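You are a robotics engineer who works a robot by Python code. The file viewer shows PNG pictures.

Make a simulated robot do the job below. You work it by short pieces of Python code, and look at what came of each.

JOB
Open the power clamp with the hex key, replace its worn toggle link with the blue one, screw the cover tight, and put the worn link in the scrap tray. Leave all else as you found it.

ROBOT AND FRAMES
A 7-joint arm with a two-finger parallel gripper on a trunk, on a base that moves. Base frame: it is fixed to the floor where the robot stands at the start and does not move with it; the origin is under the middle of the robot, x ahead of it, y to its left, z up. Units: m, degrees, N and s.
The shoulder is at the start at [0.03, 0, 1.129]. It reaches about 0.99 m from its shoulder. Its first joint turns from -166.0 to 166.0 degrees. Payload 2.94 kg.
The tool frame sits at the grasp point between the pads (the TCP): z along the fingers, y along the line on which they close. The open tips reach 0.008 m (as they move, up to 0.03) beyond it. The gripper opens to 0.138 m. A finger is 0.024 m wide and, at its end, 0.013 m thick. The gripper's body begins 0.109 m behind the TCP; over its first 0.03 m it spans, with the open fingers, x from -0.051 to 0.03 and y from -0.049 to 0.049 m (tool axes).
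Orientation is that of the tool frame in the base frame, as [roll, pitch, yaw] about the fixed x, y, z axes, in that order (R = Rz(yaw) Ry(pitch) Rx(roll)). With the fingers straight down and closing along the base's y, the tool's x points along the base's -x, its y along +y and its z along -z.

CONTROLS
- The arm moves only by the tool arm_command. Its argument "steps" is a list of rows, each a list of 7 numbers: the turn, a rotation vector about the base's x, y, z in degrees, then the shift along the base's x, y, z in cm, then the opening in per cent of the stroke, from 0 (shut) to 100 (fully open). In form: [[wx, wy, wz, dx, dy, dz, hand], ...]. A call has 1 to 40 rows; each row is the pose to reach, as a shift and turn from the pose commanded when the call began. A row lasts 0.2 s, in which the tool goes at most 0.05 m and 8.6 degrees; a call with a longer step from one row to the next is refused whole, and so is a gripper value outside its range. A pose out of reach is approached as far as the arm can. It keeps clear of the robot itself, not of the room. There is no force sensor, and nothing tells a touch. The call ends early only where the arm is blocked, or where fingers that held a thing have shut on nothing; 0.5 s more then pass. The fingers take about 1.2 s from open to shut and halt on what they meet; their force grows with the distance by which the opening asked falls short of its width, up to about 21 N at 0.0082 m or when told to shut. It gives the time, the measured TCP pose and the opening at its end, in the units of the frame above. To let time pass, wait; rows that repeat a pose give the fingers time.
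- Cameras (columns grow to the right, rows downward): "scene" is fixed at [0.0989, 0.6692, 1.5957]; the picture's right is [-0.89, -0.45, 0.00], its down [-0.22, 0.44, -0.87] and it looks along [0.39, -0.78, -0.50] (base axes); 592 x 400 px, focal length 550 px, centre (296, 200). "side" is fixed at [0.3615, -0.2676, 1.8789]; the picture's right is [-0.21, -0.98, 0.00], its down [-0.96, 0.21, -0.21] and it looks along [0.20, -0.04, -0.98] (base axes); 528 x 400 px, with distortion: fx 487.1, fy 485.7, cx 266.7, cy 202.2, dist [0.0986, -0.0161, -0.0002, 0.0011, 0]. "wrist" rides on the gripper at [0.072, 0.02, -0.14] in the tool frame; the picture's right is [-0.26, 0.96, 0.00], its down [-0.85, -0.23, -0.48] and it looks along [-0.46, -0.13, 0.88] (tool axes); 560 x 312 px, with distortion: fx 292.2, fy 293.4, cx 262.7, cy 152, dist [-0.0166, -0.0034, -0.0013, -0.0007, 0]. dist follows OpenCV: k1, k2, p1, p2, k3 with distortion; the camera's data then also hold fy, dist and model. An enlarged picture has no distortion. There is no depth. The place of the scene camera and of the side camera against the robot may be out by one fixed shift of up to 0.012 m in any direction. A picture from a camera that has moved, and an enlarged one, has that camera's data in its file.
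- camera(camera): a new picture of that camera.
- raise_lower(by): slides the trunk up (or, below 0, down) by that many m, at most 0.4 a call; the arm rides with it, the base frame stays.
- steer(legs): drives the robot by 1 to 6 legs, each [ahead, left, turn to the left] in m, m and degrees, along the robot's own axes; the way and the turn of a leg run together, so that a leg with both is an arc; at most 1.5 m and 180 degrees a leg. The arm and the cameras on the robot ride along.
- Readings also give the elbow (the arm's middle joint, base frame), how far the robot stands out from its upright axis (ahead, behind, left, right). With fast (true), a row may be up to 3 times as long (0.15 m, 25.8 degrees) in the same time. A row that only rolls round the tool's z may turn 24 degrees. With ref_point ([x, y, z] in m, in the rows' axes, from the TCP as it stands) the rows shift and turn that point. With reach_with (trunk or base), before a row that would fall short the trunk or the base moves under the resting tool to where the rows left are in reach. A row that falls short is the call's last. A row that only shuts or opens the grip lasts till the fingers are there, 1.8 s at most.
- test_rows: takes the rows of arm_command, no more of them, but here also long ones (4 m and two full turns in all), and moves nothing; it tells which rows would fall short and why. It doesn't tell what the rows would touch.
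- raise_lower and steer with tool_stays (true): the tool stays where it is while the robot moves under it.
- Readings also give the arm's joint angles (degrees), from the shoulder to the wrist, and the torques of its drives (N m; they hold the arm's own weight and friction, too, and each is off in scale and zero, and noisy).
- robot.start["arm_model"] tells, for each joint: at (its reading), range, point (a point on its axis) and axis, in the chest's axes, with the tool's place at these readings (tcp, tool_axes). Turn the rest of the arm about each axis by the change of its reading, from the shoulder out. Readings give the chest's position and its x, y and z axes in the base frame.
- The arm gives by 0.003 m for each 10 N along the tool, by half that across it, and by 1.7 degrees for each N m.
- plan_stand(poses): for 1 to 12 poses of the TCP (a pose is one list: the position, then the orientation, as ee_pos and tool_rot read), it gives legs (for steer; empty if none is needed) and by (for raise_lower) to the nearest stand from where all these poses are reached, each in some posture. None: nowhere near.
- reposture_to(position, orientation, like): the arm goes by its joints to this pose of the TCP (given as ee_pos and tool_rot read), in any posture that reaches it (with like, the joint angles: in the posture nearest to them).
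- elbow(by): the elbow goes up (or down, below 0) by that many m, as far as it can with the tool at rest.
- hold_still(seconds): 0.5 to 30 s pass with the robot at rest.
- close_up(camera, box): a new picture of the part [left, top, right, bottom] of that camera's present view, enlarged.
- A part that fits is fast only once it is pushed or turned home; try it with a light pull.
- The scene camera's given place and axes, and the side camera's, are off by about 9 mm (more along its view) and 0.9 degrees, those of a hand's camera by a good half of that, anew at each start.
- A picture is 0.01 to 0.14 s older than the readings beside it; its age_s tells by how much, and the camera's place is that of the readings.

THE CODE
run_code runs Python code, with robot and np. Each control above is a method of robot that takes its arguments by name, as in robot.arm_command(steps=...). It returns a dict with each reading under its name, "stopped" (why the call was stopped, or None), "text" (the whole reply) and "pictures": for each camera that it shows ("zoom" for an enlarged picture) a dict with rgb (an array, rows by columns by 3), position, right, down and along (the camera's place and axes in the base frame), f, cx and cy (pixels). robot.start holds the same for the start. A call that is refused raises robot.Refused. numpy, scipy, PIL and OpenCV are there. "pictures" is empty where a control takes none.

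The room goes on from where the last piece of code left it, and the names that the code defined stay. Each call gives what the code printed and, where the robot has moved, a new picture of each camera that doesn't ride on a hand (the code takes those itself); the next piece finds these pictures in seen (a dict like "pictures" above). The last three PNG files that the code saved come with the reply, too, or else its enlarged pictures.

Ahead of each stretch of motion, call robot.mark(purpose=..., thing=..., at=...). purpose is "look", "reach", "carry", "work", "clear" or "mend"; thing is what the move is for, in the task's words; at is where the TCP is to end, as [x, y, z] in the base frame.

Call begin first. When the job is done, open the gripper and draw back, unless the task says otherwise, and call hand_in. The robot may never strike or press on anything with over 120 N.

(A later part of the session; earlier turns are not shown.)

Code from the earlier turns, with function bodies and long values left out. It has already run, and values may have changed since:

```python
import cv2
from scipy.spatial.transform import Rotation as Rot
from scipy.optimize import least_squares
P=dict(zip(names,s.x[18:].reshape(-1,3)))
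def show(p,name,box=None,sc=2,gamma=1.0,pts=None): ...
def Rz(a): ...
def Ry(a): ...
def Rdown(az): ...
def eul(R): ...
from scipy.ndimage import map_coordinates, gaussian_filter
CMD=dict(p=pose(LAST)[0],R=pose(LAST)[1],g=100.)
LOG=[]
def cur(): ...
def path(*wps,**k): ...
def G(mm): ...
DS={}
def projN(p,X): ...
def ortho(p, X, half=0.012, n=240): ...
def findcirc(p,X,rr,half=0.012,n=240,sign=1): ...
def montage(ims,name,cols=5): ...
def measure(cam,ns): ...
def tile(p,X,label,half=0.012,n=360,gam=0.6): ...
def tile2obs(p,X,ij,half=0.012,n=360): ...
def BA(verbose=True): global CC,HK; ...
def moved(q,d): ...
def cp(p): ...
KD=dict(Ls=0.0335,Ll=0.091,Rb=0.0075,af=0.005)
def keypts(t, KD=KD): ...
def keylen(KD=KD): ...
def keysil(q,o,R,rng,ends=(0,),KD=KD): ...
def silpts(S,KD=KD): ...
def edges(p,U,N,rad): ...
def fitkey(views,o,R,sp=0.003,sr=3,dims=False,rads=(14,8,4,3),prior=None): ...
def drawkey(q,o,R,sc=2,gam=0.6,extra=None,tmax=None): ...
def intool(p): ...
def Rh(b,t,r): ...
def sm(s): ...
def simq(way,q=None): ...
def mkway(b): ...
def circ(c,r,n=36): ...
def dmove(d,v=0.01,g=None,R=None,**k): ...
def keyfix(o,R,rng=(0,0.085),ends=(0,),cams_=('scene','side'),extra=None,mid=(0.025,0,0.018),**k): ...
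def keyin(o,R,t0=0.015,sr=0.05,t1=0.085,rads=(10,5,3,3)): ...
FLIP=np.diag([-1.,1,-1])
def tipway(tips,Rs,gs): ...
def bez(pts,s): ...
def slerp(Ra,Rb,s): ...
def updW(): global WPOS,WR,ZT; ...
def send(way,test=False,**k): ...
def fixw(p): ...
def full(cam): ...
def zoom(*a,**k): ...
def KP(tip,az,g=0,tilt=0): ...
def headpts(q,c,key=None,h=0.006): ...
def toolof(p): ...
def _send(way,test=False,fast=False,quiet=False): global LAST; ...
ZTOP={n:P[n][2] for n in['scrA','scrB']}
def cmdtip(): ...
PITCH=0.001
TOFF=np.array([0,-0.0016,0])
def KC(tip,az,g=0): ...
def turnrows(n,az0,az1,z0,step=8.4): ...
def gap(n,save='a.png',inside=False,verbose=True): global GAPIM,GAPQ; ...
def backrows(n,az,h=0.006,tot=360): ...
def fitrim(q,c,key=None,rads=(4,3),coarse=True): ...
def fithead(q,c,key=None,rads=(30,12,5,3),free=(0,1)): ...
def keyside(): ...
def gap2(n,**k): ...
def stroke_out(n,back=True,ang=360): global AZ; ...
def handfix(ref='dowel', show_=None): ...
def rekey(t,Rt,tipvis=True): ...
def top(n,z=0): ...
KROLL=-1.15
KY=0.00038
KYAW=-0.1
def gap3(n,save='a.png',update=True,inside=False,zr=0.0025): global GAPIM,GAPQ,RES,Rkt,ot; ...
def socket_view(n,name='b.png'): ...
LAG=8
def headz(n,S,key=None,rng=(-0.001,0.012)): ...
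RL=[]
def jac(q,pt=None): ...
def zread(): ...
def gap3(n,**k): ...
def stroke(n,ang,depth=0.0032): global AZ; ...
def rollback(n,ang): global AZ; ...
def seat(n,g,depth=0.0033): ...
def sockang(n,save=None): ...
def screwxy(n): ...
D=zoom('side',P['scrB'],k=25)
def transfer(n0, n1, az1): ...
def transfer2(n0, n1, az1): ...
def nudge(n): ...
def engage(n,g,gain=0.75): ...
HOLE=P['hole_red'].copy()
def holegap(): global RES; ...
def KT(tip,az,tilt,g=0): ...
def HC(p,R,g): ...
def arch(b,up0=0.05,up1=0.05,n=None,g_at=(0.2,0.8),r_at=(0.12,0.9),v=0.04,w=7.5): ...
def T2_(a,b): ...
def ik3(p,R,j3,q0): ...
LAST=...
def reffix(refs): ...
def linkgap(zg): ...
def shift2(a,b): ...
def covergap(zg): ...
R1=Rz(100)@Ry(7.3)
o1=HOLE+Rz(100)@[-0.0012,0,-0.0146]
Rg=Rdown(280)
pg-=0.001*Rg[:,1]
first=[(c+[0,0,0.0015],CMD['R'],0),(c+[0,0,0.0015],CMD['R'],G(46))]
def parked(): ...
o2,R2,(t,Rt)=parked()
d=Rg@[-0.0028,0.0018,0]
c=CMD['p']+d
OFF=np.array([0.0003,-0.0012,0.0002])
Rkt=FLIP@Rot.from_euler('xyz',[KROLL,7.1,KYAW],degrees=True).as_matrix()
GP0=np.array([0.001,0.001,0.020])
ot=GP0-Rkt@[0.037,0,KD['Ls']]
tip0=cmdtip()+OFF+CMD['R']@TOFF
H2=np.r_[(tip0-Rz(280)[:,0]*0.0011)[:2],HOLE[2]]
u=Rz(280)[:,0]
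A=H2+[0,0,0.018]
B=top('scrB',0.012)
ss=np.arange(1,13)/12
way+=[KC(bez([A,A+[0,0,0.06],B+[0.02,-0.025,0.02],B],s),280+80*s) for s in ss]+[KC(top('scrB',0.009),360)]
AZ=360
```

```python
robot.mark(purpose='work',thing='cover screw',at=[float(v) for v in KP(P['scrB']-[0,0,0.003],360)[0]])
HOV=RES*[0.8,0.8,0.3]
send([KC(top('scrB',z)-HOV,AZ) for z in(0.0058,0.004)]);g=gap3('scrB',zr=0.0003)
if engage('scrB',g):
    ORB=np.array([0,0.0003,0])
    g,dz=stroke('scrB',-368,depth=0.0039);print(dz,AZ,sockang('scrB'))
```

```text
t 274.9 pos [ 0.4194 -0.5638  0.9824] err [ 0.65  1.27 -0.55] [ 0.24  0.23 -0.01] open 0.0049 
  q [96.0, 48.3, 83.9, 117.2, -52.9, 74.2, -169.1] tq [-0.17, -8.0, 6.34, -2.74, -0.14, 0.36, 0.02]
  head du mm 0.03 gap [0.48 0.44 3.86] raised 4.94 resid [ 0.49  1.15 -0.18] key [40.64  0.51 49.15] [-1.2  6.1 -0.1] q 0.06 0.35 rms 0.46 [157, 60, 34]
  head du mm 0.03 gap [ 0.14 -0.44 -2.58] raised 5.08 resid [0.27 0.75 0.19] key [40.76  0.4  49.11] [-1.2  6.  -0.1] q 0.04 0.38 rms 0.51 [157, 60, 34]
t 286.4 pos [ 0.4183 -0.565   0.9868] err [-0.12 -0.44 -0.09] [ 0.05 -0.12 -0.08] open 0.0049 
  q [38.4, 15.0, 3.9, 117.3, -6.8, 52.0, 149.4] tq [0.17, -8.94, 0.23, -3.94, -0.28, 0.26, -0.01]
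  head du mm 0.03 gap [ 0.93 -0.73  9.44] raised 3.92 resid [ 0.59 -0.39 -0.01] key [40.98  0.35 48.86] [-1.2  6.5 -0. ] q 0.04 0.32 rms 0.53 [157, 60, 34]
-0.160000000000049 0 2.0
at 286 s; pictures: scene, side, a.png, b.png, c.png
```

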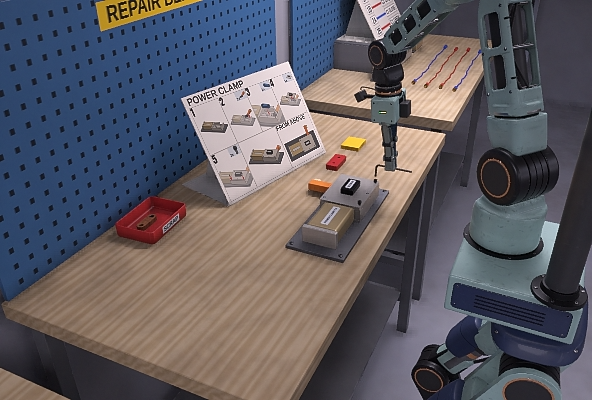

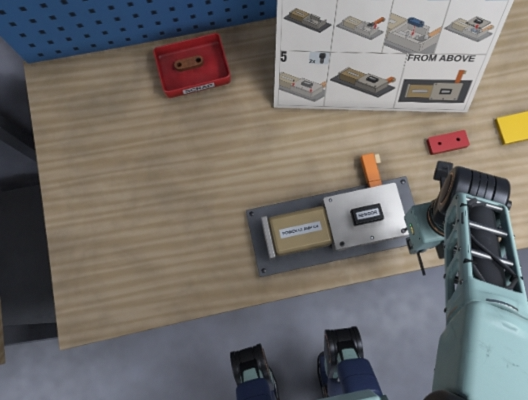

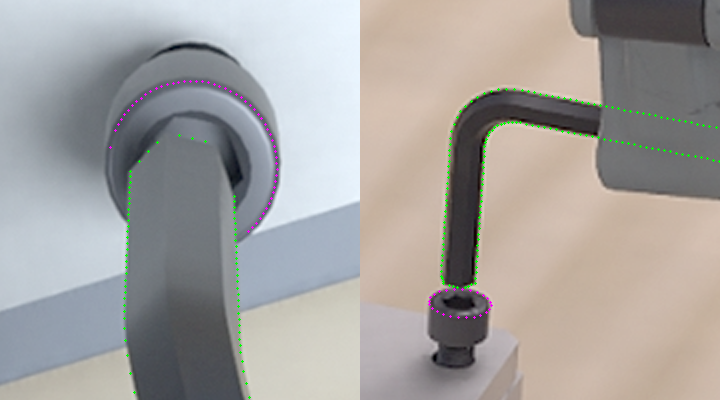

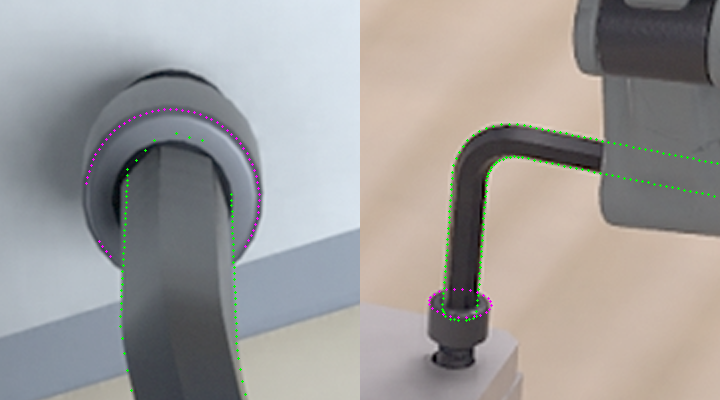

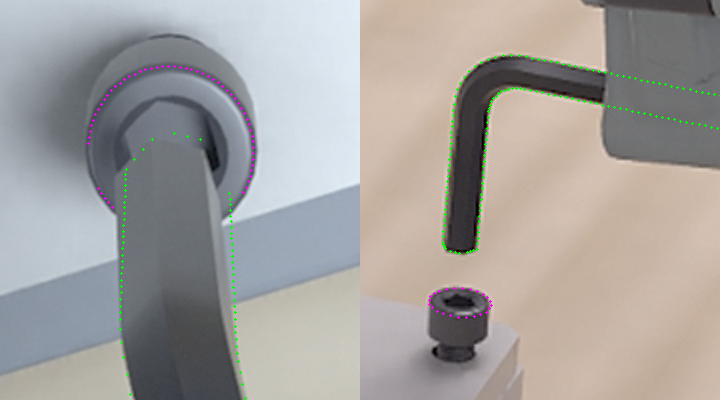

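```python
def tiproll():
    q,S,t,Rt=GAPQ;o=t+Rt@ot;R=Rt@Rkt;g=gaussian_filter(np.log(q['rgb'].astype(float)+10),(0.8,0.8,0));ts=np.arange(0.0005,0.0245,0.0003);K=keypts(ts)
    v=q['position']-o;a0=np.arctan2(*(R.T@v)[1::-1]);vis=[k for k in range(6) if np.cos(k*np.pi/3-a0)>-0.5];dys=np.arange(-0.0016,0.00161,0.00004);sc=[]
    for dy in dys:
        tot=0
        for k in vis:
            U=projN(q,o+K[:,k]@R.T+np.outer(dy*(1-ts/KD['Ls']),Rt[:,1]))-0.5
            d=np.stack([map_coordinates(g[...,c],[U[:,1],U[:,0]+1],order=1)-map_coordinates(g[...,c],[U[:,1],U[:,0]-1],order=1) for c in range(3)],-1)
            tot+=np.sqrt(np.linalg.norm(d.reshape(8,-1,3).mean(1),axis=1)[:6]).sum()
        sc.append(tot)
    sc=gaussian_filter(np.array(sc),1.5);return dys[sc.argmax()],sc.max()/np.median(sc)
print(tiproll())
_gap4=gap3
def gap3(n,**k):
    global TDY
    g=_gap4(n,**k);TDY,qq=tiproll()
    if qq<1.25: TDY=0
    g=g+GAPQ[3][:,1]*TDY;print('     tip dy',round(TDY*1000,2),round(qq,2),'gap',(g*1000).round(2));return g
D=zoom('side',P['scrA'],k=12);montage([tile(D,top('scrA',-0.0007),'A',half=0.007,n=500,gam=0.6)],'a.png')
for az in(388,):
    send(transfer2('scrB','scrA',az),test=True)
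```

```text
Traceback (most recent call last):
  File "code101", line 13, in <module>
    print(tiproll())
          ~~~~~~~^^
  File "code101", line 10, in tiproll
    tot+=np.sqrt(np.linalg.norm(d.reshape(8,-1,3).mean(1),axis=1)[:6]).sum()
                                ~~~~~~~~~^^^^^^^^
ValueError: cannot reshape array of size 243 into shape (8,newaxis,3)
at 286 s; pictures: none, as the robot has not moved
```

```python
def tiproll():
    q,S,t,Rt=GAPQ;o=t+Rt@ot;R=Rt@Rkt;g=gaussian_filter(np.log(q['rgb'].astype(float)+10),(0.8,0.8,0));ts=np.linspace(0.0005,0.0245,80);K=keypts(ts)
    v=q['position']-o;a0=np.arctan2(*(R.T@v)[1::-1]);vis=[k for k in range(6) if np.cos(k*np.pi/3-a0)>-0.5];dys=np.arange(-0.0016,0.00161,0.00004);sc=[]
    for dy in dys:
        tot=0
        for k in vis:
            U=projN(q,o+K[:,k]@R.T+np.outer(dy*(1-ts/KD['Ls']),Rt[:,1]))-0.5
            d=np.stack([map_coordinates(g[...,c],[U[:,1],U[:,0]+1],order=1)-map_coordinates(g[...,c],[U[:,1],U[:,0]-1],order=1) for c in range(3)],-1)
            tot+=np.sqrt(np.linalg.norm(d.reshape(8,-1,3).mean(1),axis=1)[:6]).sum()
        sc.append(tot)
    sc=gaussian_filter(np.array(sc),1.5);return dys[sc.argmax()],sc.max()/np.median(sc)
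TDY,qq=tiproll();print(TDY,qq)
_gap4=gap3
def gap3(n,**k):
    global TDY
    g=_gap4(n,**k);TDY,qq=tiproll()
    if qq<1.25: TDY=0
    g=g+GAPQ[3][:,1]*TDY;print('     tip dy',round(TDY*1000,2),round(qq,2),'gap',(g*1000).round(2));return g
D=zoom('side',P['scrA'],k=12);montage([tile(D,top('scrA',-0.0007),'A',half=0.007,n=500,gam=0.6)],'a.png')
for az in(388,380):
    send(transfer2('scrB','scrA',az),test=True)
```

```text
-0.0005599999999999973 2.336673828897782
every row is in reach
every row is in reach
at 286 s; pictures: scene, side, a.png
```

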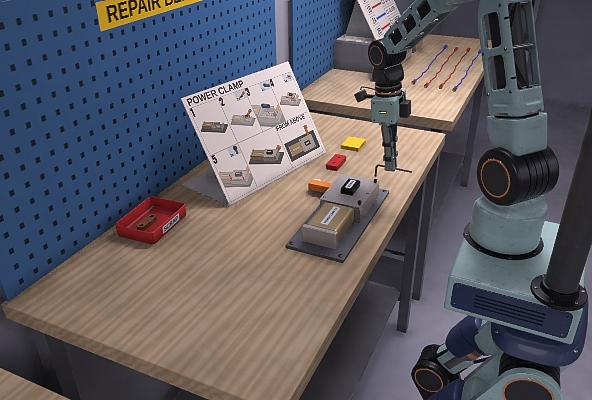

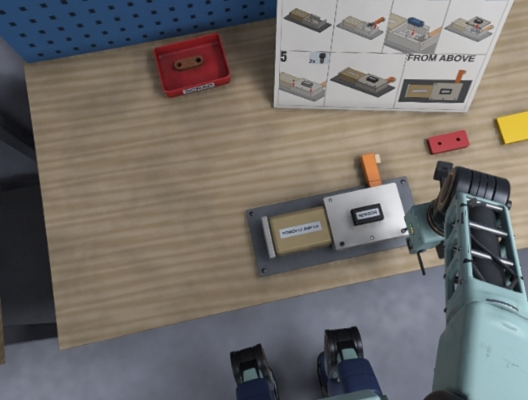

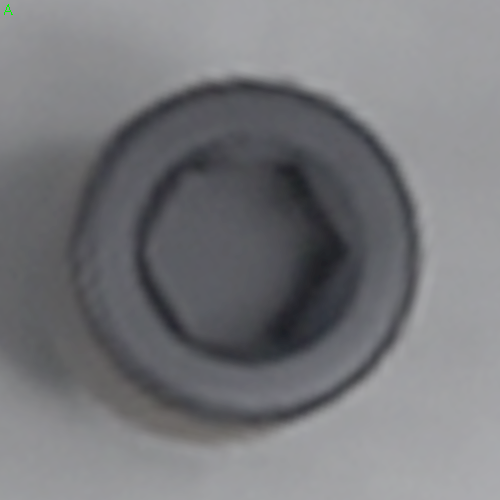

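```python
HOV=np.array([0.0005,0.0009,0.0003])+Rdown(389)[:,1]*TDY
robot.mark(purpose='work',thing='cover screw',at=[float(v) for v in KP(P['scrA']-[0,0,0.003],389)[0]])
send(transfer2('scrB','scrA',389));AZ=389
g=gap3('scrA',zr=0.0005);a=sockang('scrA');print(a)
if abs(a-2)<6 and engage('scrA',g):
    ORB=np.array([0.0002,0.0001,0.0005])
    g,dz=stroke('scrA',2-AZ,depth=0.0038);print(dz,AZ,sockang('scrA'))
```

```text
t 292.1 pos [ 0.4222 -0.459   0.9822] err [ 0.   -0.15 -0.24] [-0.09 -0.15 -0.15] open 0.0049 
  q [88.1, 57.9, 96.7, 128.0, -60.7, 82.1, -171.2] tq [-0.04, -7.57, 6.65, -1.61, -0.18, 0.14, 0.07]
  head du mm 0.02 gap [ 0.8  -1.73  3.72] raised 4.98 resid [ 1.   -0.08 -0.02] key [40.79  0.39 48.79] [-1.3  6.5  0. ] q 0.07 0.61 rms 0.57 [157, 60, 31]
     tip dy -0.56 2.07 gap [ 0.53 -1.24  3.71]
-6.0
at 292 s; pictures: scene, side, a.png
```

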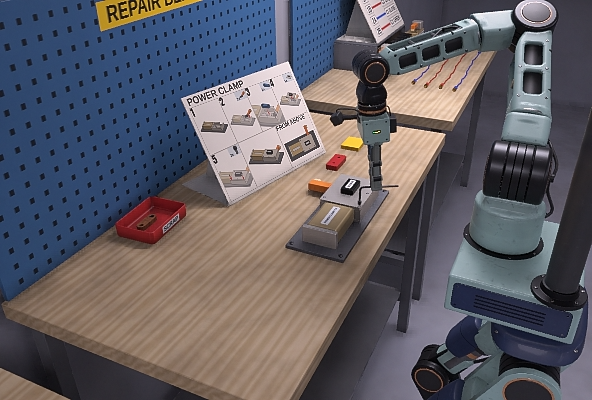

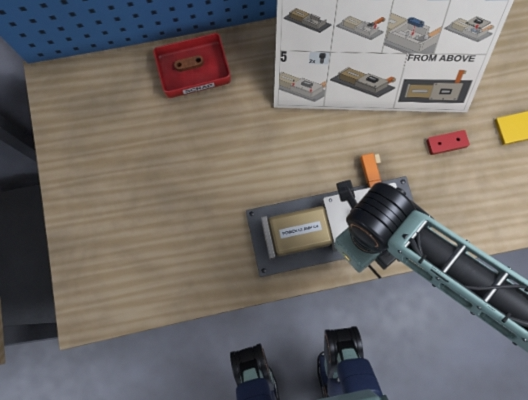

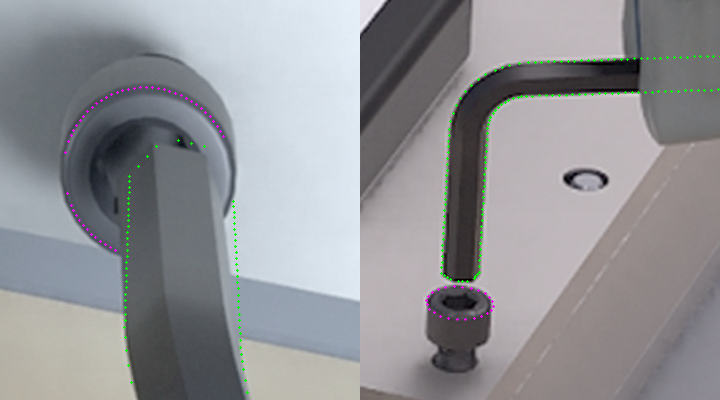

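```python
if engage('scrA',g,gain=0.85):
    ORB=np.array([0.0003,0.0,0.0004])
    g,dz=stroke('scrA',2-AZ,depth=0.0038);print(dz,AZ,sockang('scrA'))
```

```text
head du mm 0.02 gap [ 0.42 -0.36 -3.62] raised 5.06 resid [ 1.28  0.46 -0.52] key [40.79  0.41 48.75] [-1.3  6.5 -0. ] q 0.04 0.48 rms 0.6 [157, 60, 29]
     tip dy -0.44 1.75 gap [ 0.21  0.03 -3.63]
t 304.1 pos [ 0.419  -0.4461  0.9877] err [0.64 0.41 1.36] [-0.19  0.17  0.15] open 0.0049 
  q [41.3, 8.5, 24.8, 127.4, -10.1, 50.8, 159.6] tq [0.06, -6.61, 0.42, -3.73, -0.25, 0.32, 0.03]
  head du mm 0.02 gap [ 0.79 -0.13  8.69] raised 3.91 resid [ 1.04 -0.14 -0.04] key [41.05  0.38 48.54] [-1.2  6.9 -0. ] q 0.04 0.38 rms 0.41 [161, 60, 34]
     tip dy -0.4 2.63 gap [0.71 0.27 8.68]
-0.09999999999998899 10 5.0
at 304 s; pictures: scene, side, b.png, c.png
```

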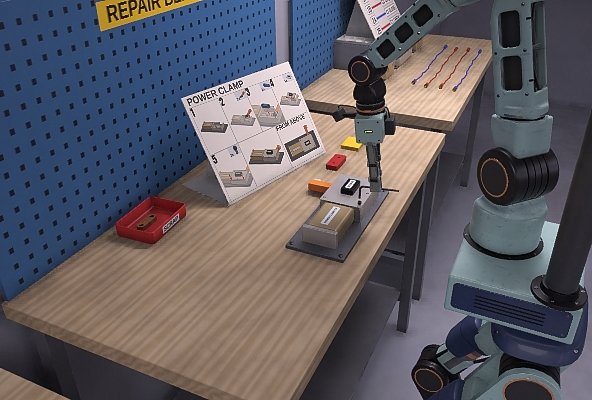

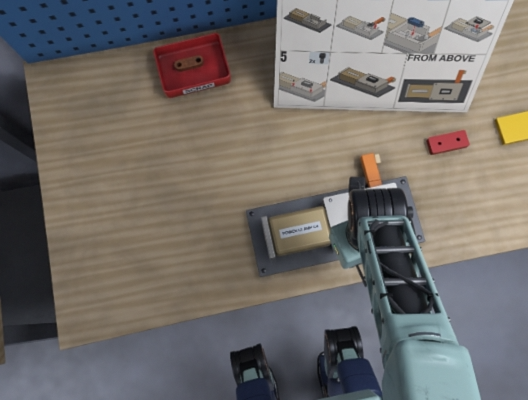

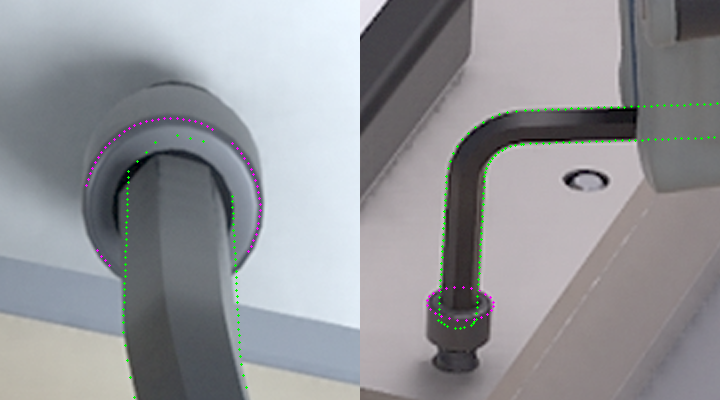

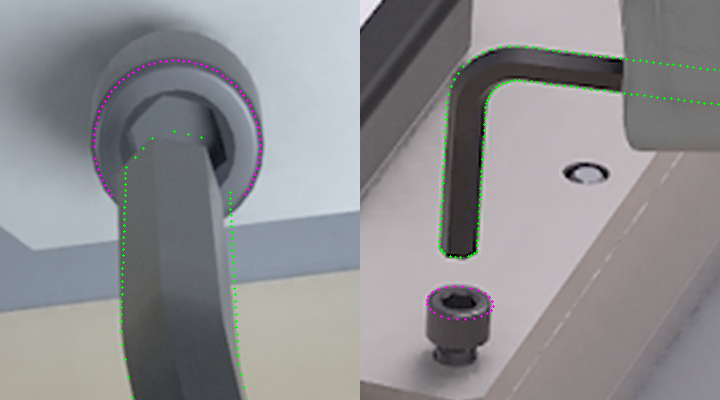

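```python
HB=np.array([0.0011,0.0002,-0.0002])
for i in range(3):
    HOV=HB+Rdown(AZ)[:,1]*TDY
    g=rollback('scrA',-360)
    if not engage('scrA',g): print('not seated');break
    HB=0.6*HB+0.2*(RL[-1][1]+RL[-2][1])
    g,dz=stroke('scrA',2-AZ,depth=0.0033);print(dz,AZ,sockang('scrA'))
    if abs(dz)>0.35: break
socket_view('scrA','a.png')
```

```text
t 308.5 pos [ 0.4177 -0.4488  0.9832] err [ 0.02 -1.71  1.32] [ 0.27 -0.11  0.11] open 0.0049 
  q [88.2, 41.2, 88.1, 127.6, -47.3, 68.3, -163.6] tq [0.33, -6.34, 5.6, -2.67, -0.19, 0.27, 0.02]
  head du mm 0.02 gap [-0.02 -0.7   4.16] raised 3.87 resid [ 1.14 -0.34 -0.07] key [40.86  0.44 48.65] [-1.3  6.9 -0.1] q 0.05 0.5 rms 0.54 [161, 60, 33]
     tip dy -0.24 2.38 gap [-0.06 -0.46  4.16]
  head du mm 0.02 gap [ 0.1  -0.27 -3.3 ] raised 4.01 resid [ 1.43 -0.22 -0.06] key [40.93  0.46 48.73] [-1.3  6.9 -0.1] q 0.04 0.36 rms 0.39 [157, 60, 33]
     tip dy -0.12 1.67 gap [ 0.08 -0.15 -3.3 ]
t 320.1 pos [ 0.4197 -0.4472  0.986 ] err [ 1.08 -0.74  0.39] [ 0.05 -0.03 -0.07] open 0.0049 
  q [30.6, 8.7, 13.2, 127.0, -8.1, 50.6, 157.6] tq [-0.27, -6.8, 0.45, -3.78, -0.23, 0.19, 0.06]
  head du mm 0.02 gap [ 1.3  -1.98  8.49] raised 2.91 resid [ 1.66 -1.95 -0.03] key [40.91  0.41 48.9 ] [-1.2  6.8 -0.1] q 0.05 0.51 rms 0.33 [161, 60, 33]
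     tip dy -0.24 2.29 gap [ 1.26 -1.74  8.48]
-0.09999999999998899 10 7.0
t 324.3 pos [ 0.4176 -0.4485  0.9819] err [-0.11 -1.79  0.75] [ 0.15  0.01 -0.08] open 0.0049 
  q [87.2, 34.7, 83.9, 127.5, -42.2, 63.6, -168.4] tq [0.21, -5.72, 4.91, -2.97, -0.17, 0.36, 0.07]
  head du mm 0.02 gap [-0.13 -1.54  4.2 ] raised 2.87 resid [ 1.09 -1.29 -0.11] key [40.86  0.49 48.75] [-1.3  6.9 -0.1] q 0.06 0.63 rms 0.46 [161, 60, 33]
     tip dy -0.04 2.33 gap [-0.14 -1.51  4.2 ]
  head du mm 0.02 gap [-0.02 -0.03 -3.36] raised 3.01 resid [ 1.36 -0.66 -0.28] key [40.84  0.52 48.72] [-1.2  7.1 -0.1] q 0.03 0.33 rms 0.34 [156, 60, 33]
     tip dy 0.2 1.88 gap [ 0.01 -0.22 -3.36]
t 335.7 pos [ 0.4186 -0.446   0.9858] err [-0.22  0.42  1.14] [-0.16  0.02  0.16] open 0.0054 
  q [31.7, 8.4, 14.8, 127.4, -8.6, 50.5, 158.4] tq [0.14, -7.18, 0.28, -3.75, -0.2, 0.28, 0.05]
  head du mm 0.02 gap [-0.36 -0.33  8.54] raised 1.91 resid [ 0.17 -0.08  0.27] key [40.7   0.47 49.12] [-1.2  6.6 -0.1] q 0.05 0.4 rms 0.28 [161, 60, 34]
     tip dy 0.04 2.93 gap [-0.35 -0.37  8.54]
-0.09999999999998899 10 2.0
t 339.8 pos [ 0.4187 -0.4467  0.9794] err [ 1.01 -0.67 -0.83] [ 0.01  0.2  -0.27] open 0.0054 
  q [86.7, 34.6, 83.3, 127.8, -42.3, 63.1, -168.1] tq [0.61, -5.7, 4.79, -2.62, -0.14, 0.33, 0.07]
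  head du mm 0.02 gap [ 0.19 -0.54  3.  ] raised 1.87 resid [ 1.7  -0.75 -1.04] key [40.54  0.48 49.2 ] [-1.2  6.5 -0.1] q 0.06 0.34 rms 0.3 [156, 60, 33]
     tip dy 0.04 2.23 gap [ 0.19 -0.58  3.  ]
  head du mm 0.13 gap [-0.12  0.63 -2.25] raised 2.13 resid [ 1.35  0.24 -0.52] key [40.92  0.67 48.55] [-1.1  7.4 -0.3] q 0.05 0.33 rms 0.63 [156, 60, 33]
     tip dy 1.04 2.1 gap [ 0.06 -0.39 -2.23]
t 351.4 pos [ 0.4185 -0.4466  0.982 ] err [-0.5  -0.21 -1.8 ] [ 0.01  0.24 -0.16] open 0.0051 
  q [28.8, 9.1, 11.8, 126.8, -8.2, 50.9, 158.1] tq [0.52, -7.01, 0.2, -3.71, -0.19, 0.22, 0.05]
  head du mm 0.02 gap [ 0.69 -0.45  8.46] raised 0.91 resid [ 1.23 -0.36 -0.18] key [40.88  0.43 48.6 ] [-1.2  7.1 -0.1] q 0.05 0.41 rms 0.34 [161, 60, 33]
     tip dy -0.04 2.66 gap [ 0.68 -0.41  8.46]
-0.21999999999999797 10 4.0
at 351 s; pictures: scene, side, b.png, c.png, a.png
```

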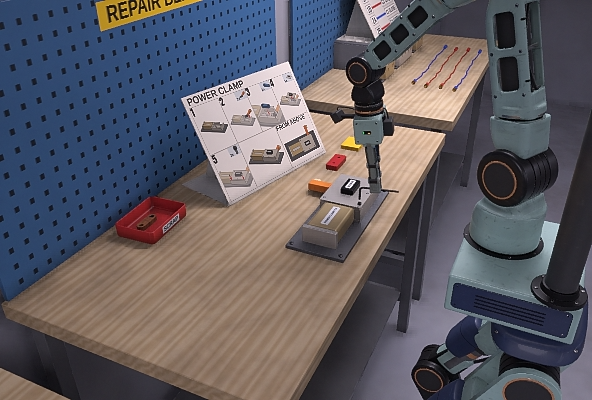

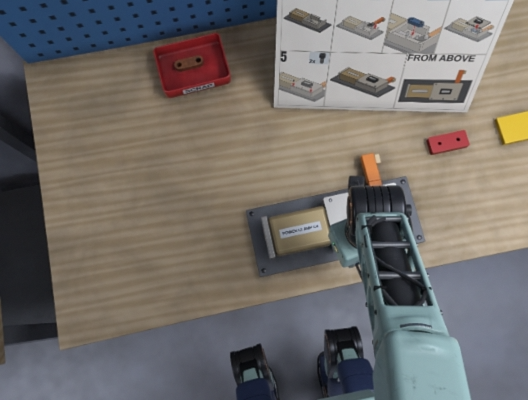

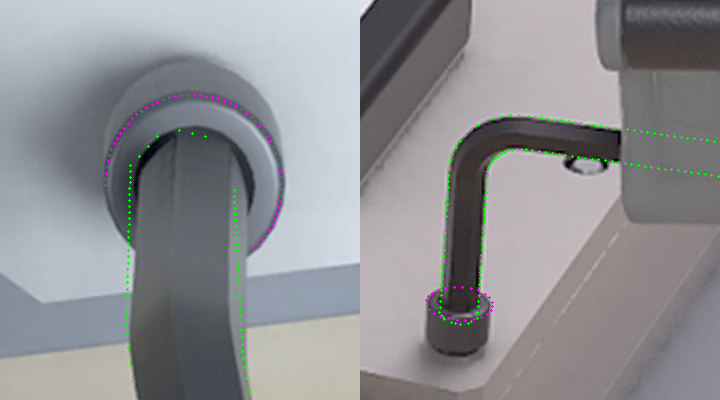

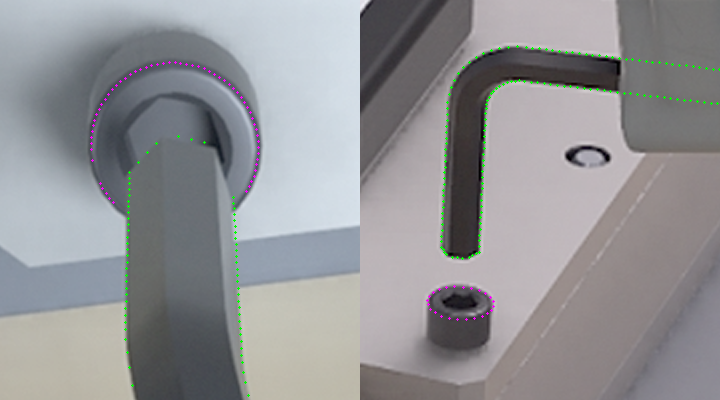

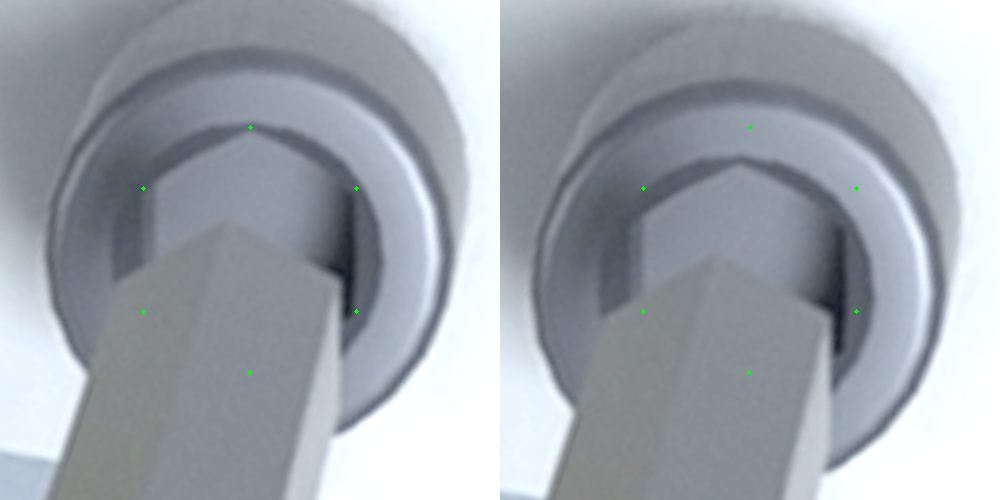

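```python
def strain(save=None):
    Fk=zoom('wrist',None,k=3,uv=(245,80));q=intool(Fk);Sl=keysil(q,ot,Rkt,[(0.019,0.053)],());K=silpts(Sl);N=np.array([s[4] for s in Sl]);x=np.array(getattr(strain,'x',np.zeros(3)))
    f=lambda x: projN(q,ot+K@Rkt.T+np.outer(x[0]+x[1]*(0.037-K[:,0])+x[2]*(KD['Ls']-K[:,2]),[0,1,0]))
    for rad in(12,6,3):
        U=f(x);d,ok=edges(q,U,N,rad);E=U+N*d[:,None]
        x=least_squares(lambda x:np.r_[((f(x)-E)*N).sum(1)[ok],x[0]/0.002,x[1:]/0.1],x,x_scale=[0.001,0.03,0.03],loss='soft_l1',f_scale=0.5).x
    strain.x=x;er=np.degrees(Rot.from_matrix(Fk['tool'][1]@CMD['R'].T).as_rotvec())
    print(f"az {AZ:.0f} key y {x[0]*1000:.2f} yaw {np.degrees(x[1]):.1f} roll {np.degrees(x[2]):.1f} | hand lag {er[2]:.2f} open {LAST['opening']} tq7 {LAST['joint torques'][6]} q7 {LAST['joint angles'][6]}")
    im=drawkey(q,ot,Rkt,sc=1.3)[30:,230:520];cv2.putText(im,f'{AZ:.0f}',(5,20),0,0.6,(255,0,0));return im,np.degrees(x[1]),er[2],LAST['joint torques'][6]
HOV=HB+Rdown(AZ)[:,1]*TDY
g=rollback('scrA',-360)
if engage('scrA',g):
    ZTOP['scrA']=P['scrA'][2]+0.00022+0.00093;ORB=np.array([0.0005,-0.0003,0.0002])
    send([(p-ORB,R,g_) for p,R,g_ in turnrows('scrA',AZ,75,ZTOP['scrA']-0.0036)]);ZTOP['scrA']-=PITCH*(AZ-75-LAG)/360;AZ=75
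    strain.x=np.zeros(3);SI=[strain()[0]];montage(SI,'c.png')
```

```text
t 355.6 pos [ 0.417  -0.4457  0.9778] err [-0.81  0.43 -1.5 ] [ 0.02  0.18 -0.16] open 0.0051 
  q [86.2, 34.3, 82.8, 127.7, -42.0, 63.2, -168.2] tq [-0.1, -5.75, 4.31, -2.83, -0.12, 0.18, 0.0]
  head du mm 0.02 gap [-1.1  -0.07  4.19] raised 0.87 resid [ 0.31 -0.12 -0.66] key [40.85  0.55 48.1 ] [-1.3  7.2 -0.1] q 0.06 0.34 rms 0.33 [157, 60, 32]
     tip dy 0.2 2.49 gap [-1.07 -0.27  4.19]
  head du mm 0.02 gap [-0.01 -0.08 -2.78] raised 1.01 resid [ 0.67 -0.3  -0.53] key [40.92  0.56 47.84] [-1.3  7.2 -0.1] q 0.02 0.37 rms 0.37 [155, 60, 33]
     tip dy 0.2 1.83 gap [ 0.02 -0.28 -2.78]
t 364.3 pos [ 0.4442 -0.474   0.9706] err [ 0.33 -0.59  1.03] [-0.17 -0.11 -0.24] open 0.0051 
  q [34.8, 10.2, 17.1, 128.5, -15.5, 41.1, 98.3] tq [-0.81, -7.3, 1.6, -3.85, 0.09, -0.22, 0.02]
az 75 key y -0.03 yaw 0.1 roll -3.2 | hand lag -0.16 open 0.0051 tq7 0.02 q7 98.3
at 364 s; pictures: scene, side, a.png, b.png, c.png
```

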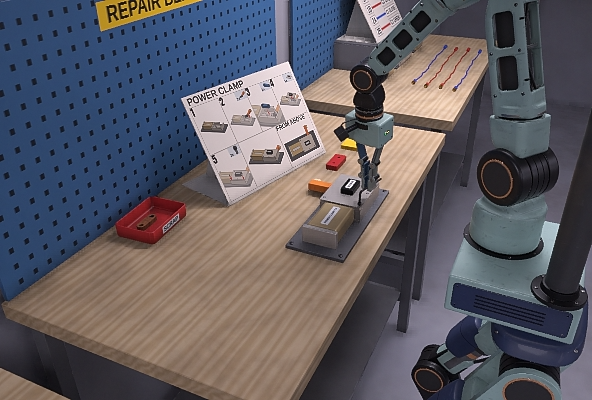

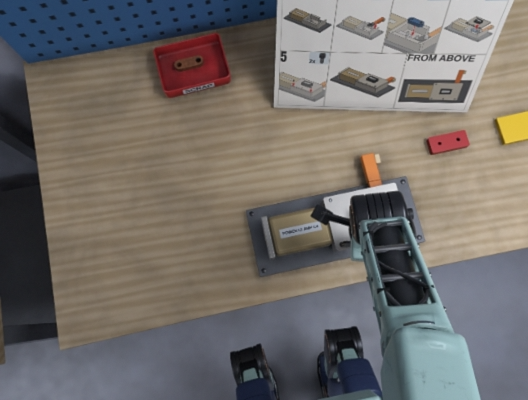

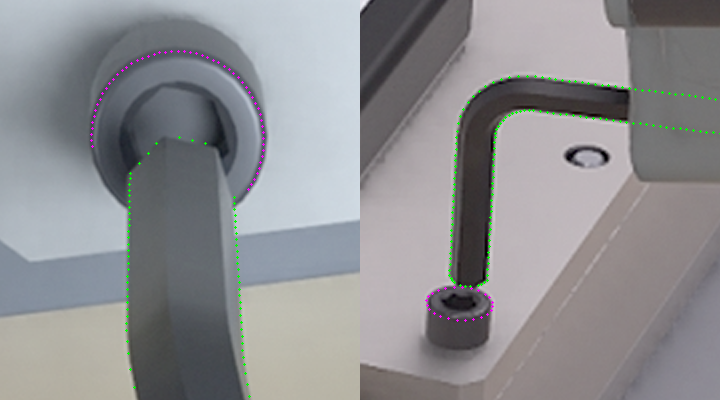

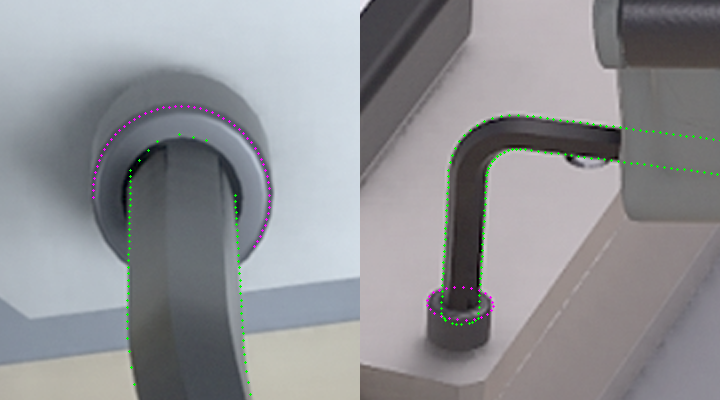

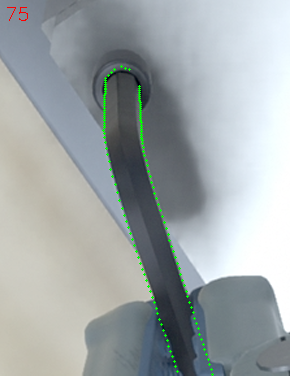

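```python
def step(n,da,depth=0.0037):
    global AZ
    ZTOP[n]=max(ZTOP[n]-PITCH*da/360,P[n][2]+0.00022)
    send([KC(top(n,-depth)-ORB,AZ-da*s) for s in(0.5,1)],quiet=True);AZ-=da
    im,yaw,lag,tq=strain();SI.append(im);return yaw,lag,tq
while AZ>4:
    yaw,lag,tq=step('scrA',8)
    if abs(yaw)>1.2 or lag>0.6 or abs(tq)>0.35: break
montage(SI[-6:],'c.png',6)
```

```text
az 67 key y -0.07 yaw 0.3 roll -3.0 | hand lag 0.07 open 0.0051 tq7 0.06 q7 106.3
az 59 key y -0.06 yaw 0.5 roll -2.3 | hand lag 0.10 open 0.0048 tq7 0.01 q7 113.9
az 51 key y -0.02 yaw 0.3 roll -2.1 | hand lag 0.00 open 0.0048 tq7 0.06 q7 121.8
az 43 key y 0.04 yaw 0.2 roll -2.1 | hand lag 0.08 open 0.0048 tq7 0.04 q7 129.3
az 35 key y -0.01 yaw 0.3 roll -2.2 | hand lag 0.15 open 0.0048 tq7 0.02 q7 136.8
az 27 key y -0.01 yaw 0.1 roll -0.4 | hand lag 0.07 open 0.005 tq7 0.12 q7 143.7
az 19 key y -0.08 yaw 0.1 roll -2.0 | hand lag 0.42 open 0.005 tq7 0.21 q7 150.6
az 11 key y -0.11 yaw -0.0 roll -1.4 | hand lag 0.47 open 0.005 tq7 0.26 q7 157.2
az 3 key y -0.08 yaw -0.1 roll -0.5 | hand lag 0.39 open 0.005 tq7 0.21 q7 164.8
at 371 s; pictures: scene, side, c.png
```

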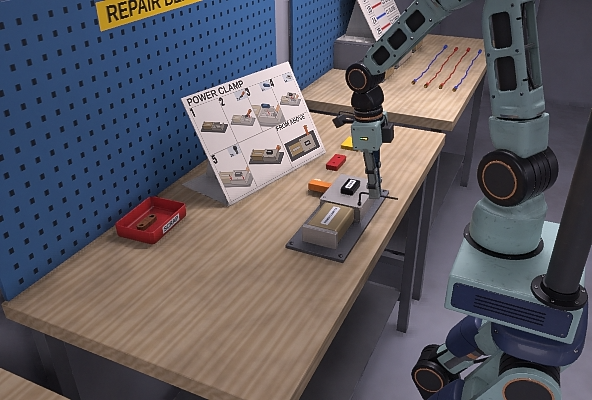

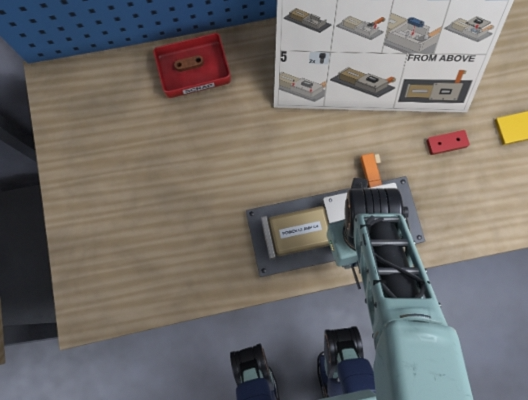

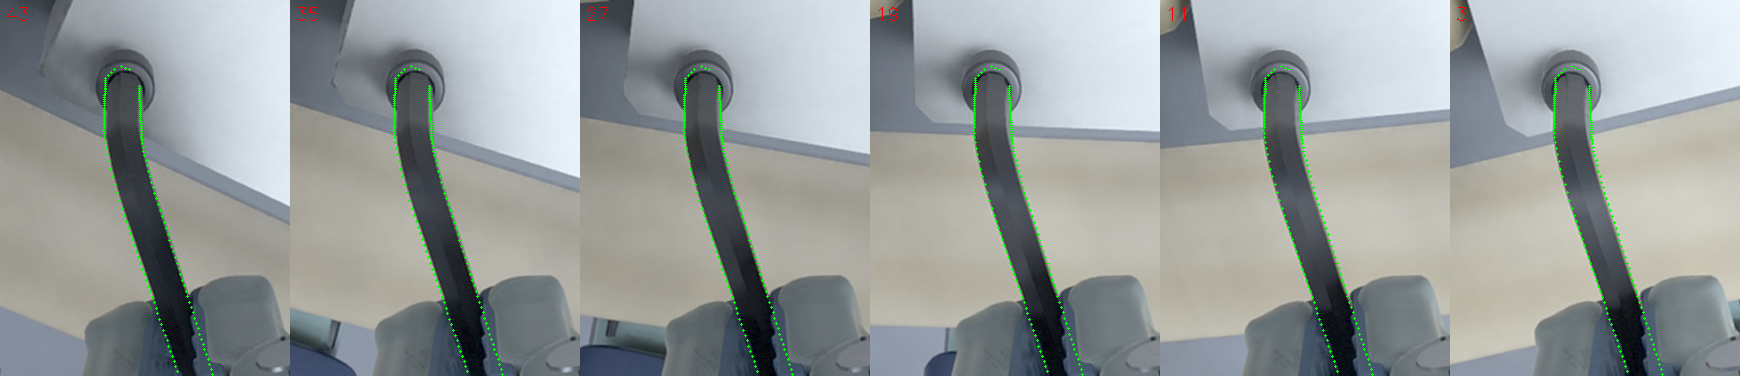

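```python
print([r['joint torques'] for c,r in LOG[-10:]])
g=gap3('scrA',zr=0.0005,update=False);socket_view('scrA')
S=zoom('scene',P['scrA'],k=25);D=zoom('side',P['scrA'],k=25);u=projN(cp(S),P['scrA']).astype(int);show(S,'c.png',[u[0]-70,u[1]-70,u[0]+70,u[1]+80],5,0.5)
```

```text
[[-0.81, -7.3, 1.6, -3.85, 0.09, -0.22, 0.02], [-1.2, -6.68, 1.78, -3.1, 0.35, -0.34, 0.06], [-0.87, -7.61, 0.83, -3.1, 0.05, 0.08, 0.01], [-0.46, -7.04, 0.66, -4.08, 0.05, -0.36, 0.06], [-0.79, -6.68, 1.55, -3.58, 0.26, -0.25, 0.04], [-0.7, -7.2, 0.95, -3.2, 0.18, -0.23, 0.02], [-0.87, -6.88, 0.99, -4.03, 0.12, -0.72, 0.12], [-0.16, -5.97, 0.84, -3.82, 0.15, -0.68, 0.21], [-0.63, -7.38, 1.09, -3.71, 0.17, -0.73, 0.26], [-0.36, -7.17, 0.81, -2.96, 0.41, -0.08, 0.21]]
  head du mm 0.02 gap [ 0.04 -0.12 -3.68] raised 0.04 resid [ 1.01 -0.72  0.29] key [40.83  0.27 47.62] [-1.1  7.4 -0.1] q 0.02 0.34 rms 0.29 [157, 59, 32]
     tip dy -0.24 1.97 gap [ 0.02  0.12 -3.68]
at 371 s; pictures: a.png, b.png, c.png
```

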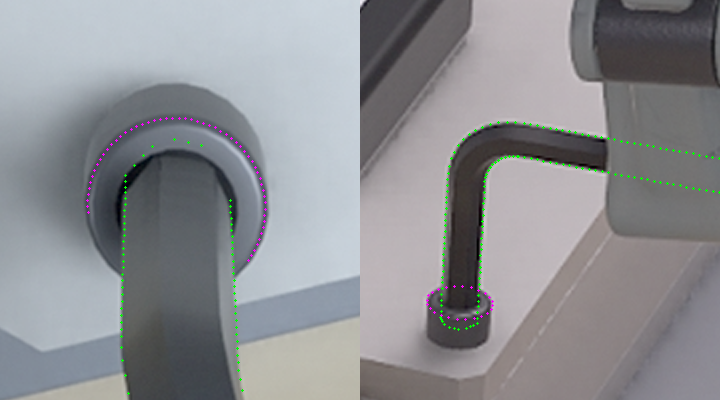

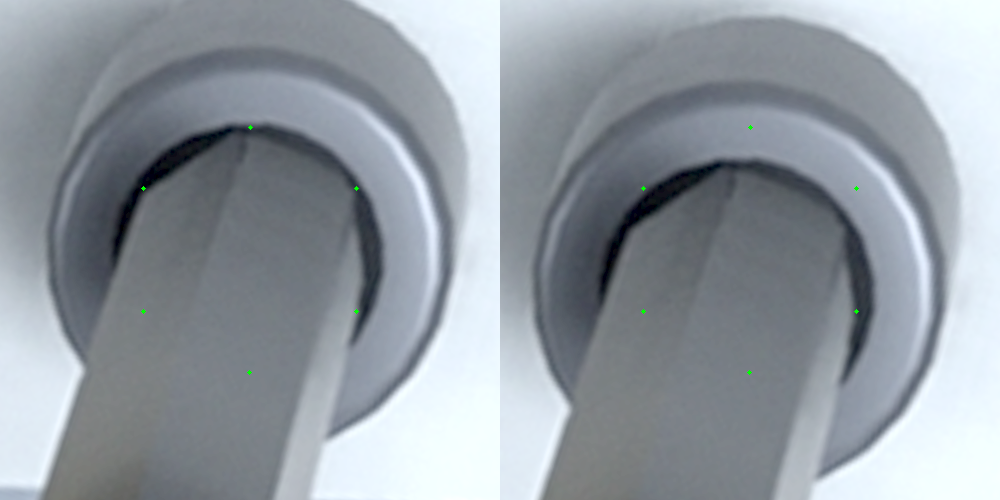

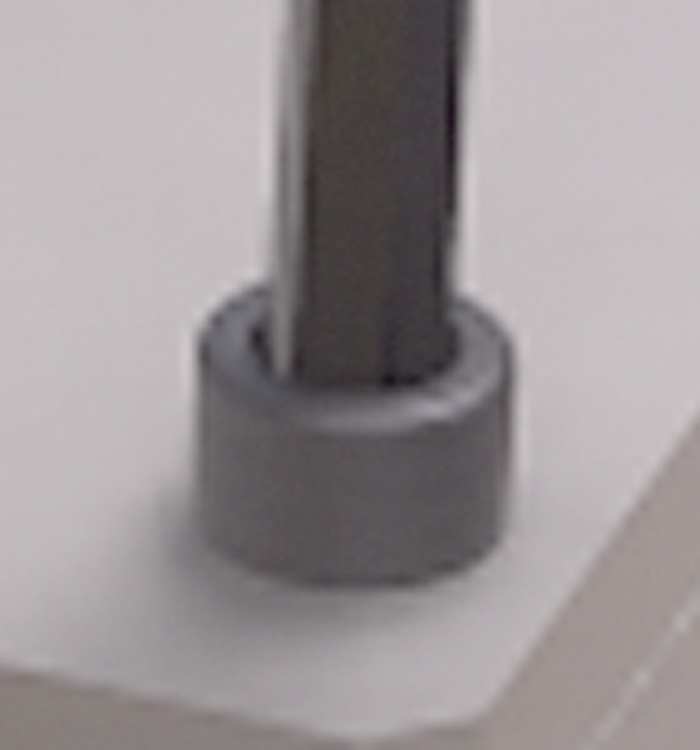

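```python
def Mz(r):
    J=jac(r['joint angles']);return np.linalg.solve(J[3:,4:].T,np.array(r['joint torques'][4:]))
for c,r in LOG[-10:]: print(r['clock'],Mz(r).round(2))
way=[KC(top('scrA',-0.0037)-ORB,a) for a in np.arange(-5,-62,-8)];send(way,test=True);print(simq(way).round(0))
```

```text
364.3 [ 0.09 -0.23  0.01]
365.0 [ 0.41 -0.39 -0.02]
366.0 [ 0.07  0.07 -0.02]
366.8 [-0.04 -0.36 -0.02]
367.6 [ 0.29 -0.29 -0.03]
368.3 [ 0.2  -0.26 -0.01]
369.0 [-0.07 -0.73 -0.06]
369.7 [-0.12 -0.68 -0.16]
370.6 [-0.17 -0.73 -0.21]
371.4 [ 0.31 -0.16 -0.25]
every row is in reach
[[ 28.  10.  11. 128.  -6.  49. 172.]
 [  2.  11. -17. 128.   2.  49. 172.]
 [-20.  14. -42. 128.  10.  50. 172.]
 [-33.  18. -58. 127.  19.  52. 172.]
 [-41.  24. -68. 127.  27.  55. 172.]
 [-45.  30. -76. 127.  36.  59. 172.]
 [-48.  38. -82. 127.  44.  64. 172.]
 [-49.  49. -89. 127.  53.  73. 172.]]
at 371 s; pictures: scene, side
```

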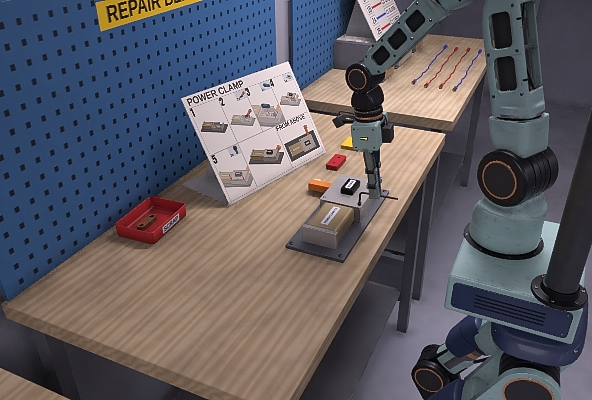

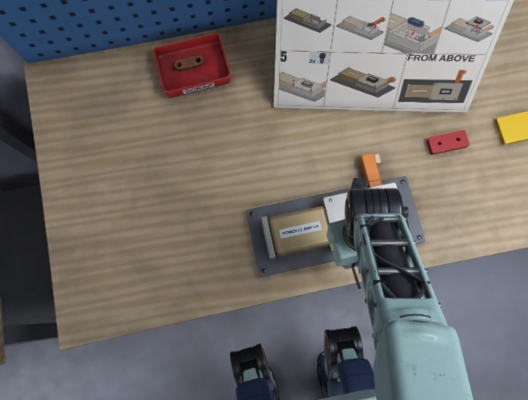

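```python
def tighten(n,azmin,lim=0.45,da=7):
    peak=0
    while AZ-da>=azmin:
        yaw,lag,tq=step(n,da);m=-Mz(LAST)[2];print('   Mz',round(m,2));peak=max(peak,m)
        if abs(yaw)>1.5 or m>lim or (peak>0.2 and m<peak-0.12): break
    montage(SI[-6:],'c.png',6)
tighten('scrA',-33)
```

```text
az -4 key y -0.05 yaw -0.3 roll -0.8 | hand lag 0.53 open 0.005 tq7 0.21 q7 170.8
   Mz 0.27
az -11 key y -0.02 yaw -0.5 roll -2.0 | hand lag 0.26 open 0.005 tq7 0.31 q7 172.7
   Mz 0.36
az -18 key y -0.03 yaw -0.8 roll -2.1 | hand lag 0.72 open 0.005 tq7 0.44 q7 172.3
   Mz 0.46
at 374 s; pictures: scene, side, c.png
```

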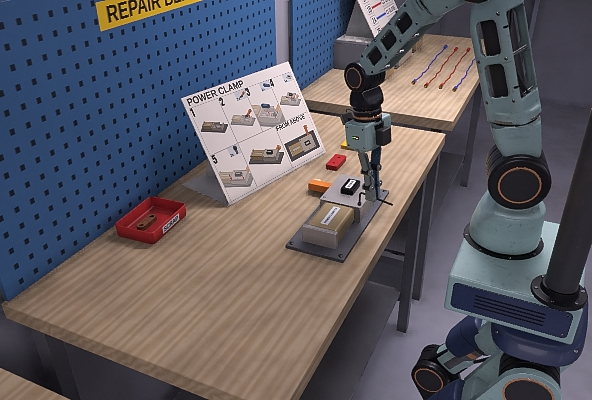

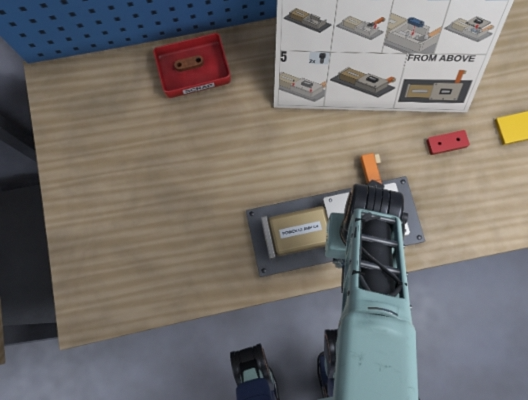

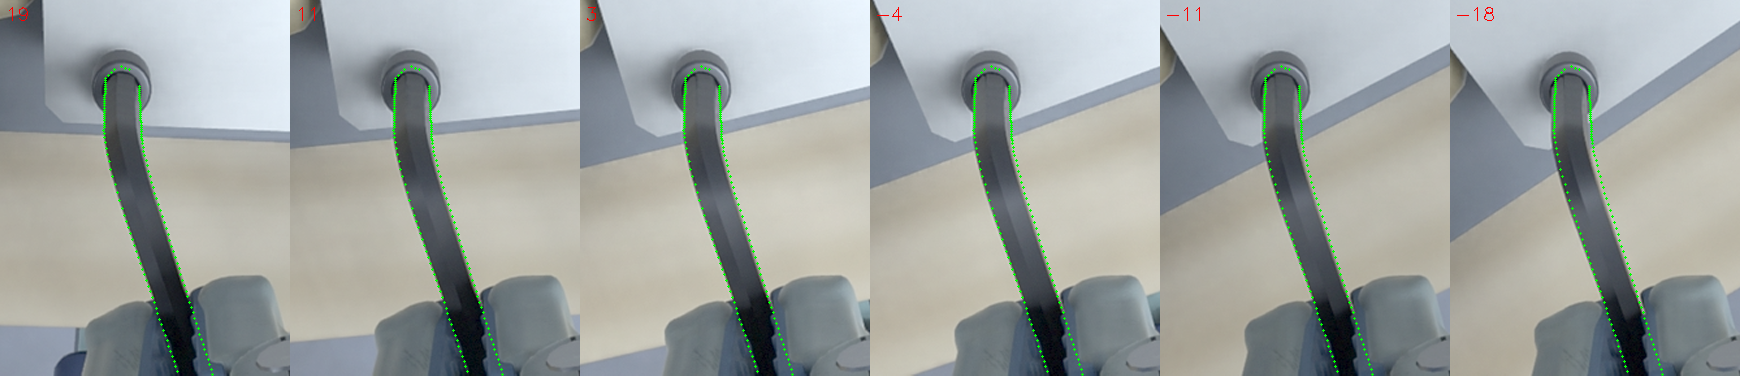

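```python
print([(r['clock'],Mz(r).round(2)[2]) for c,r in LOG if 30<r['clock']<42])
def tighten(n,azmin,lim=0.45,da=7,ylim=1.5):
    peak=0
    while AZ-da>=azmin:
        yaw,lag,tq=step(n,da);m=-Mz(LAST)[2];print('   Mz',round(m,2));peak=max(peak,m)
        if abs(yaw)>ylim or m>lim or (peak>0.2 and m<peak-0.12) or abs(np.degrees(strain.x[2]))>8: break
    montage(SI[-6:],'c.png',6)
tighten('scrA',-50,lim=0.72,da=6,ylim=2.2)
```

```text
[(30.1, np.float64(0.03)), (30.5, np.float64(0.03)), (31.2, np.float64(-0.04)), (32.8, np.float64(-0.02)), (36.8, np.float64(-0.03)), (41.6, np.float64(0.02))]
az -24 key y -0.01 yaw -1.1 roll -2.2 | hand lag 0.70 open 0.0057 tq7 0.45 q7 172.9
   Mz 0.51
az -30 key y 0.01 yaw -1.3 roll -1.0 | hand lag 0.88 open 0.0057 tq7 0.5 q7 172.4
   Mz 0.57
az -36 key y 0.00 yaw -2.0 roll -0.1 | hand lag 1.00 open 0.0061 tq7 0.58 q7 172.7
   Mz 0.67
az -42 key y 0.02 yaw -3.9 roll 0.6 | hand lag 1.20 open 0.0068 tq7 0.6 q7 171.9
   Mz 0.76
at 377 s; pictures: scene, side, c.png
```

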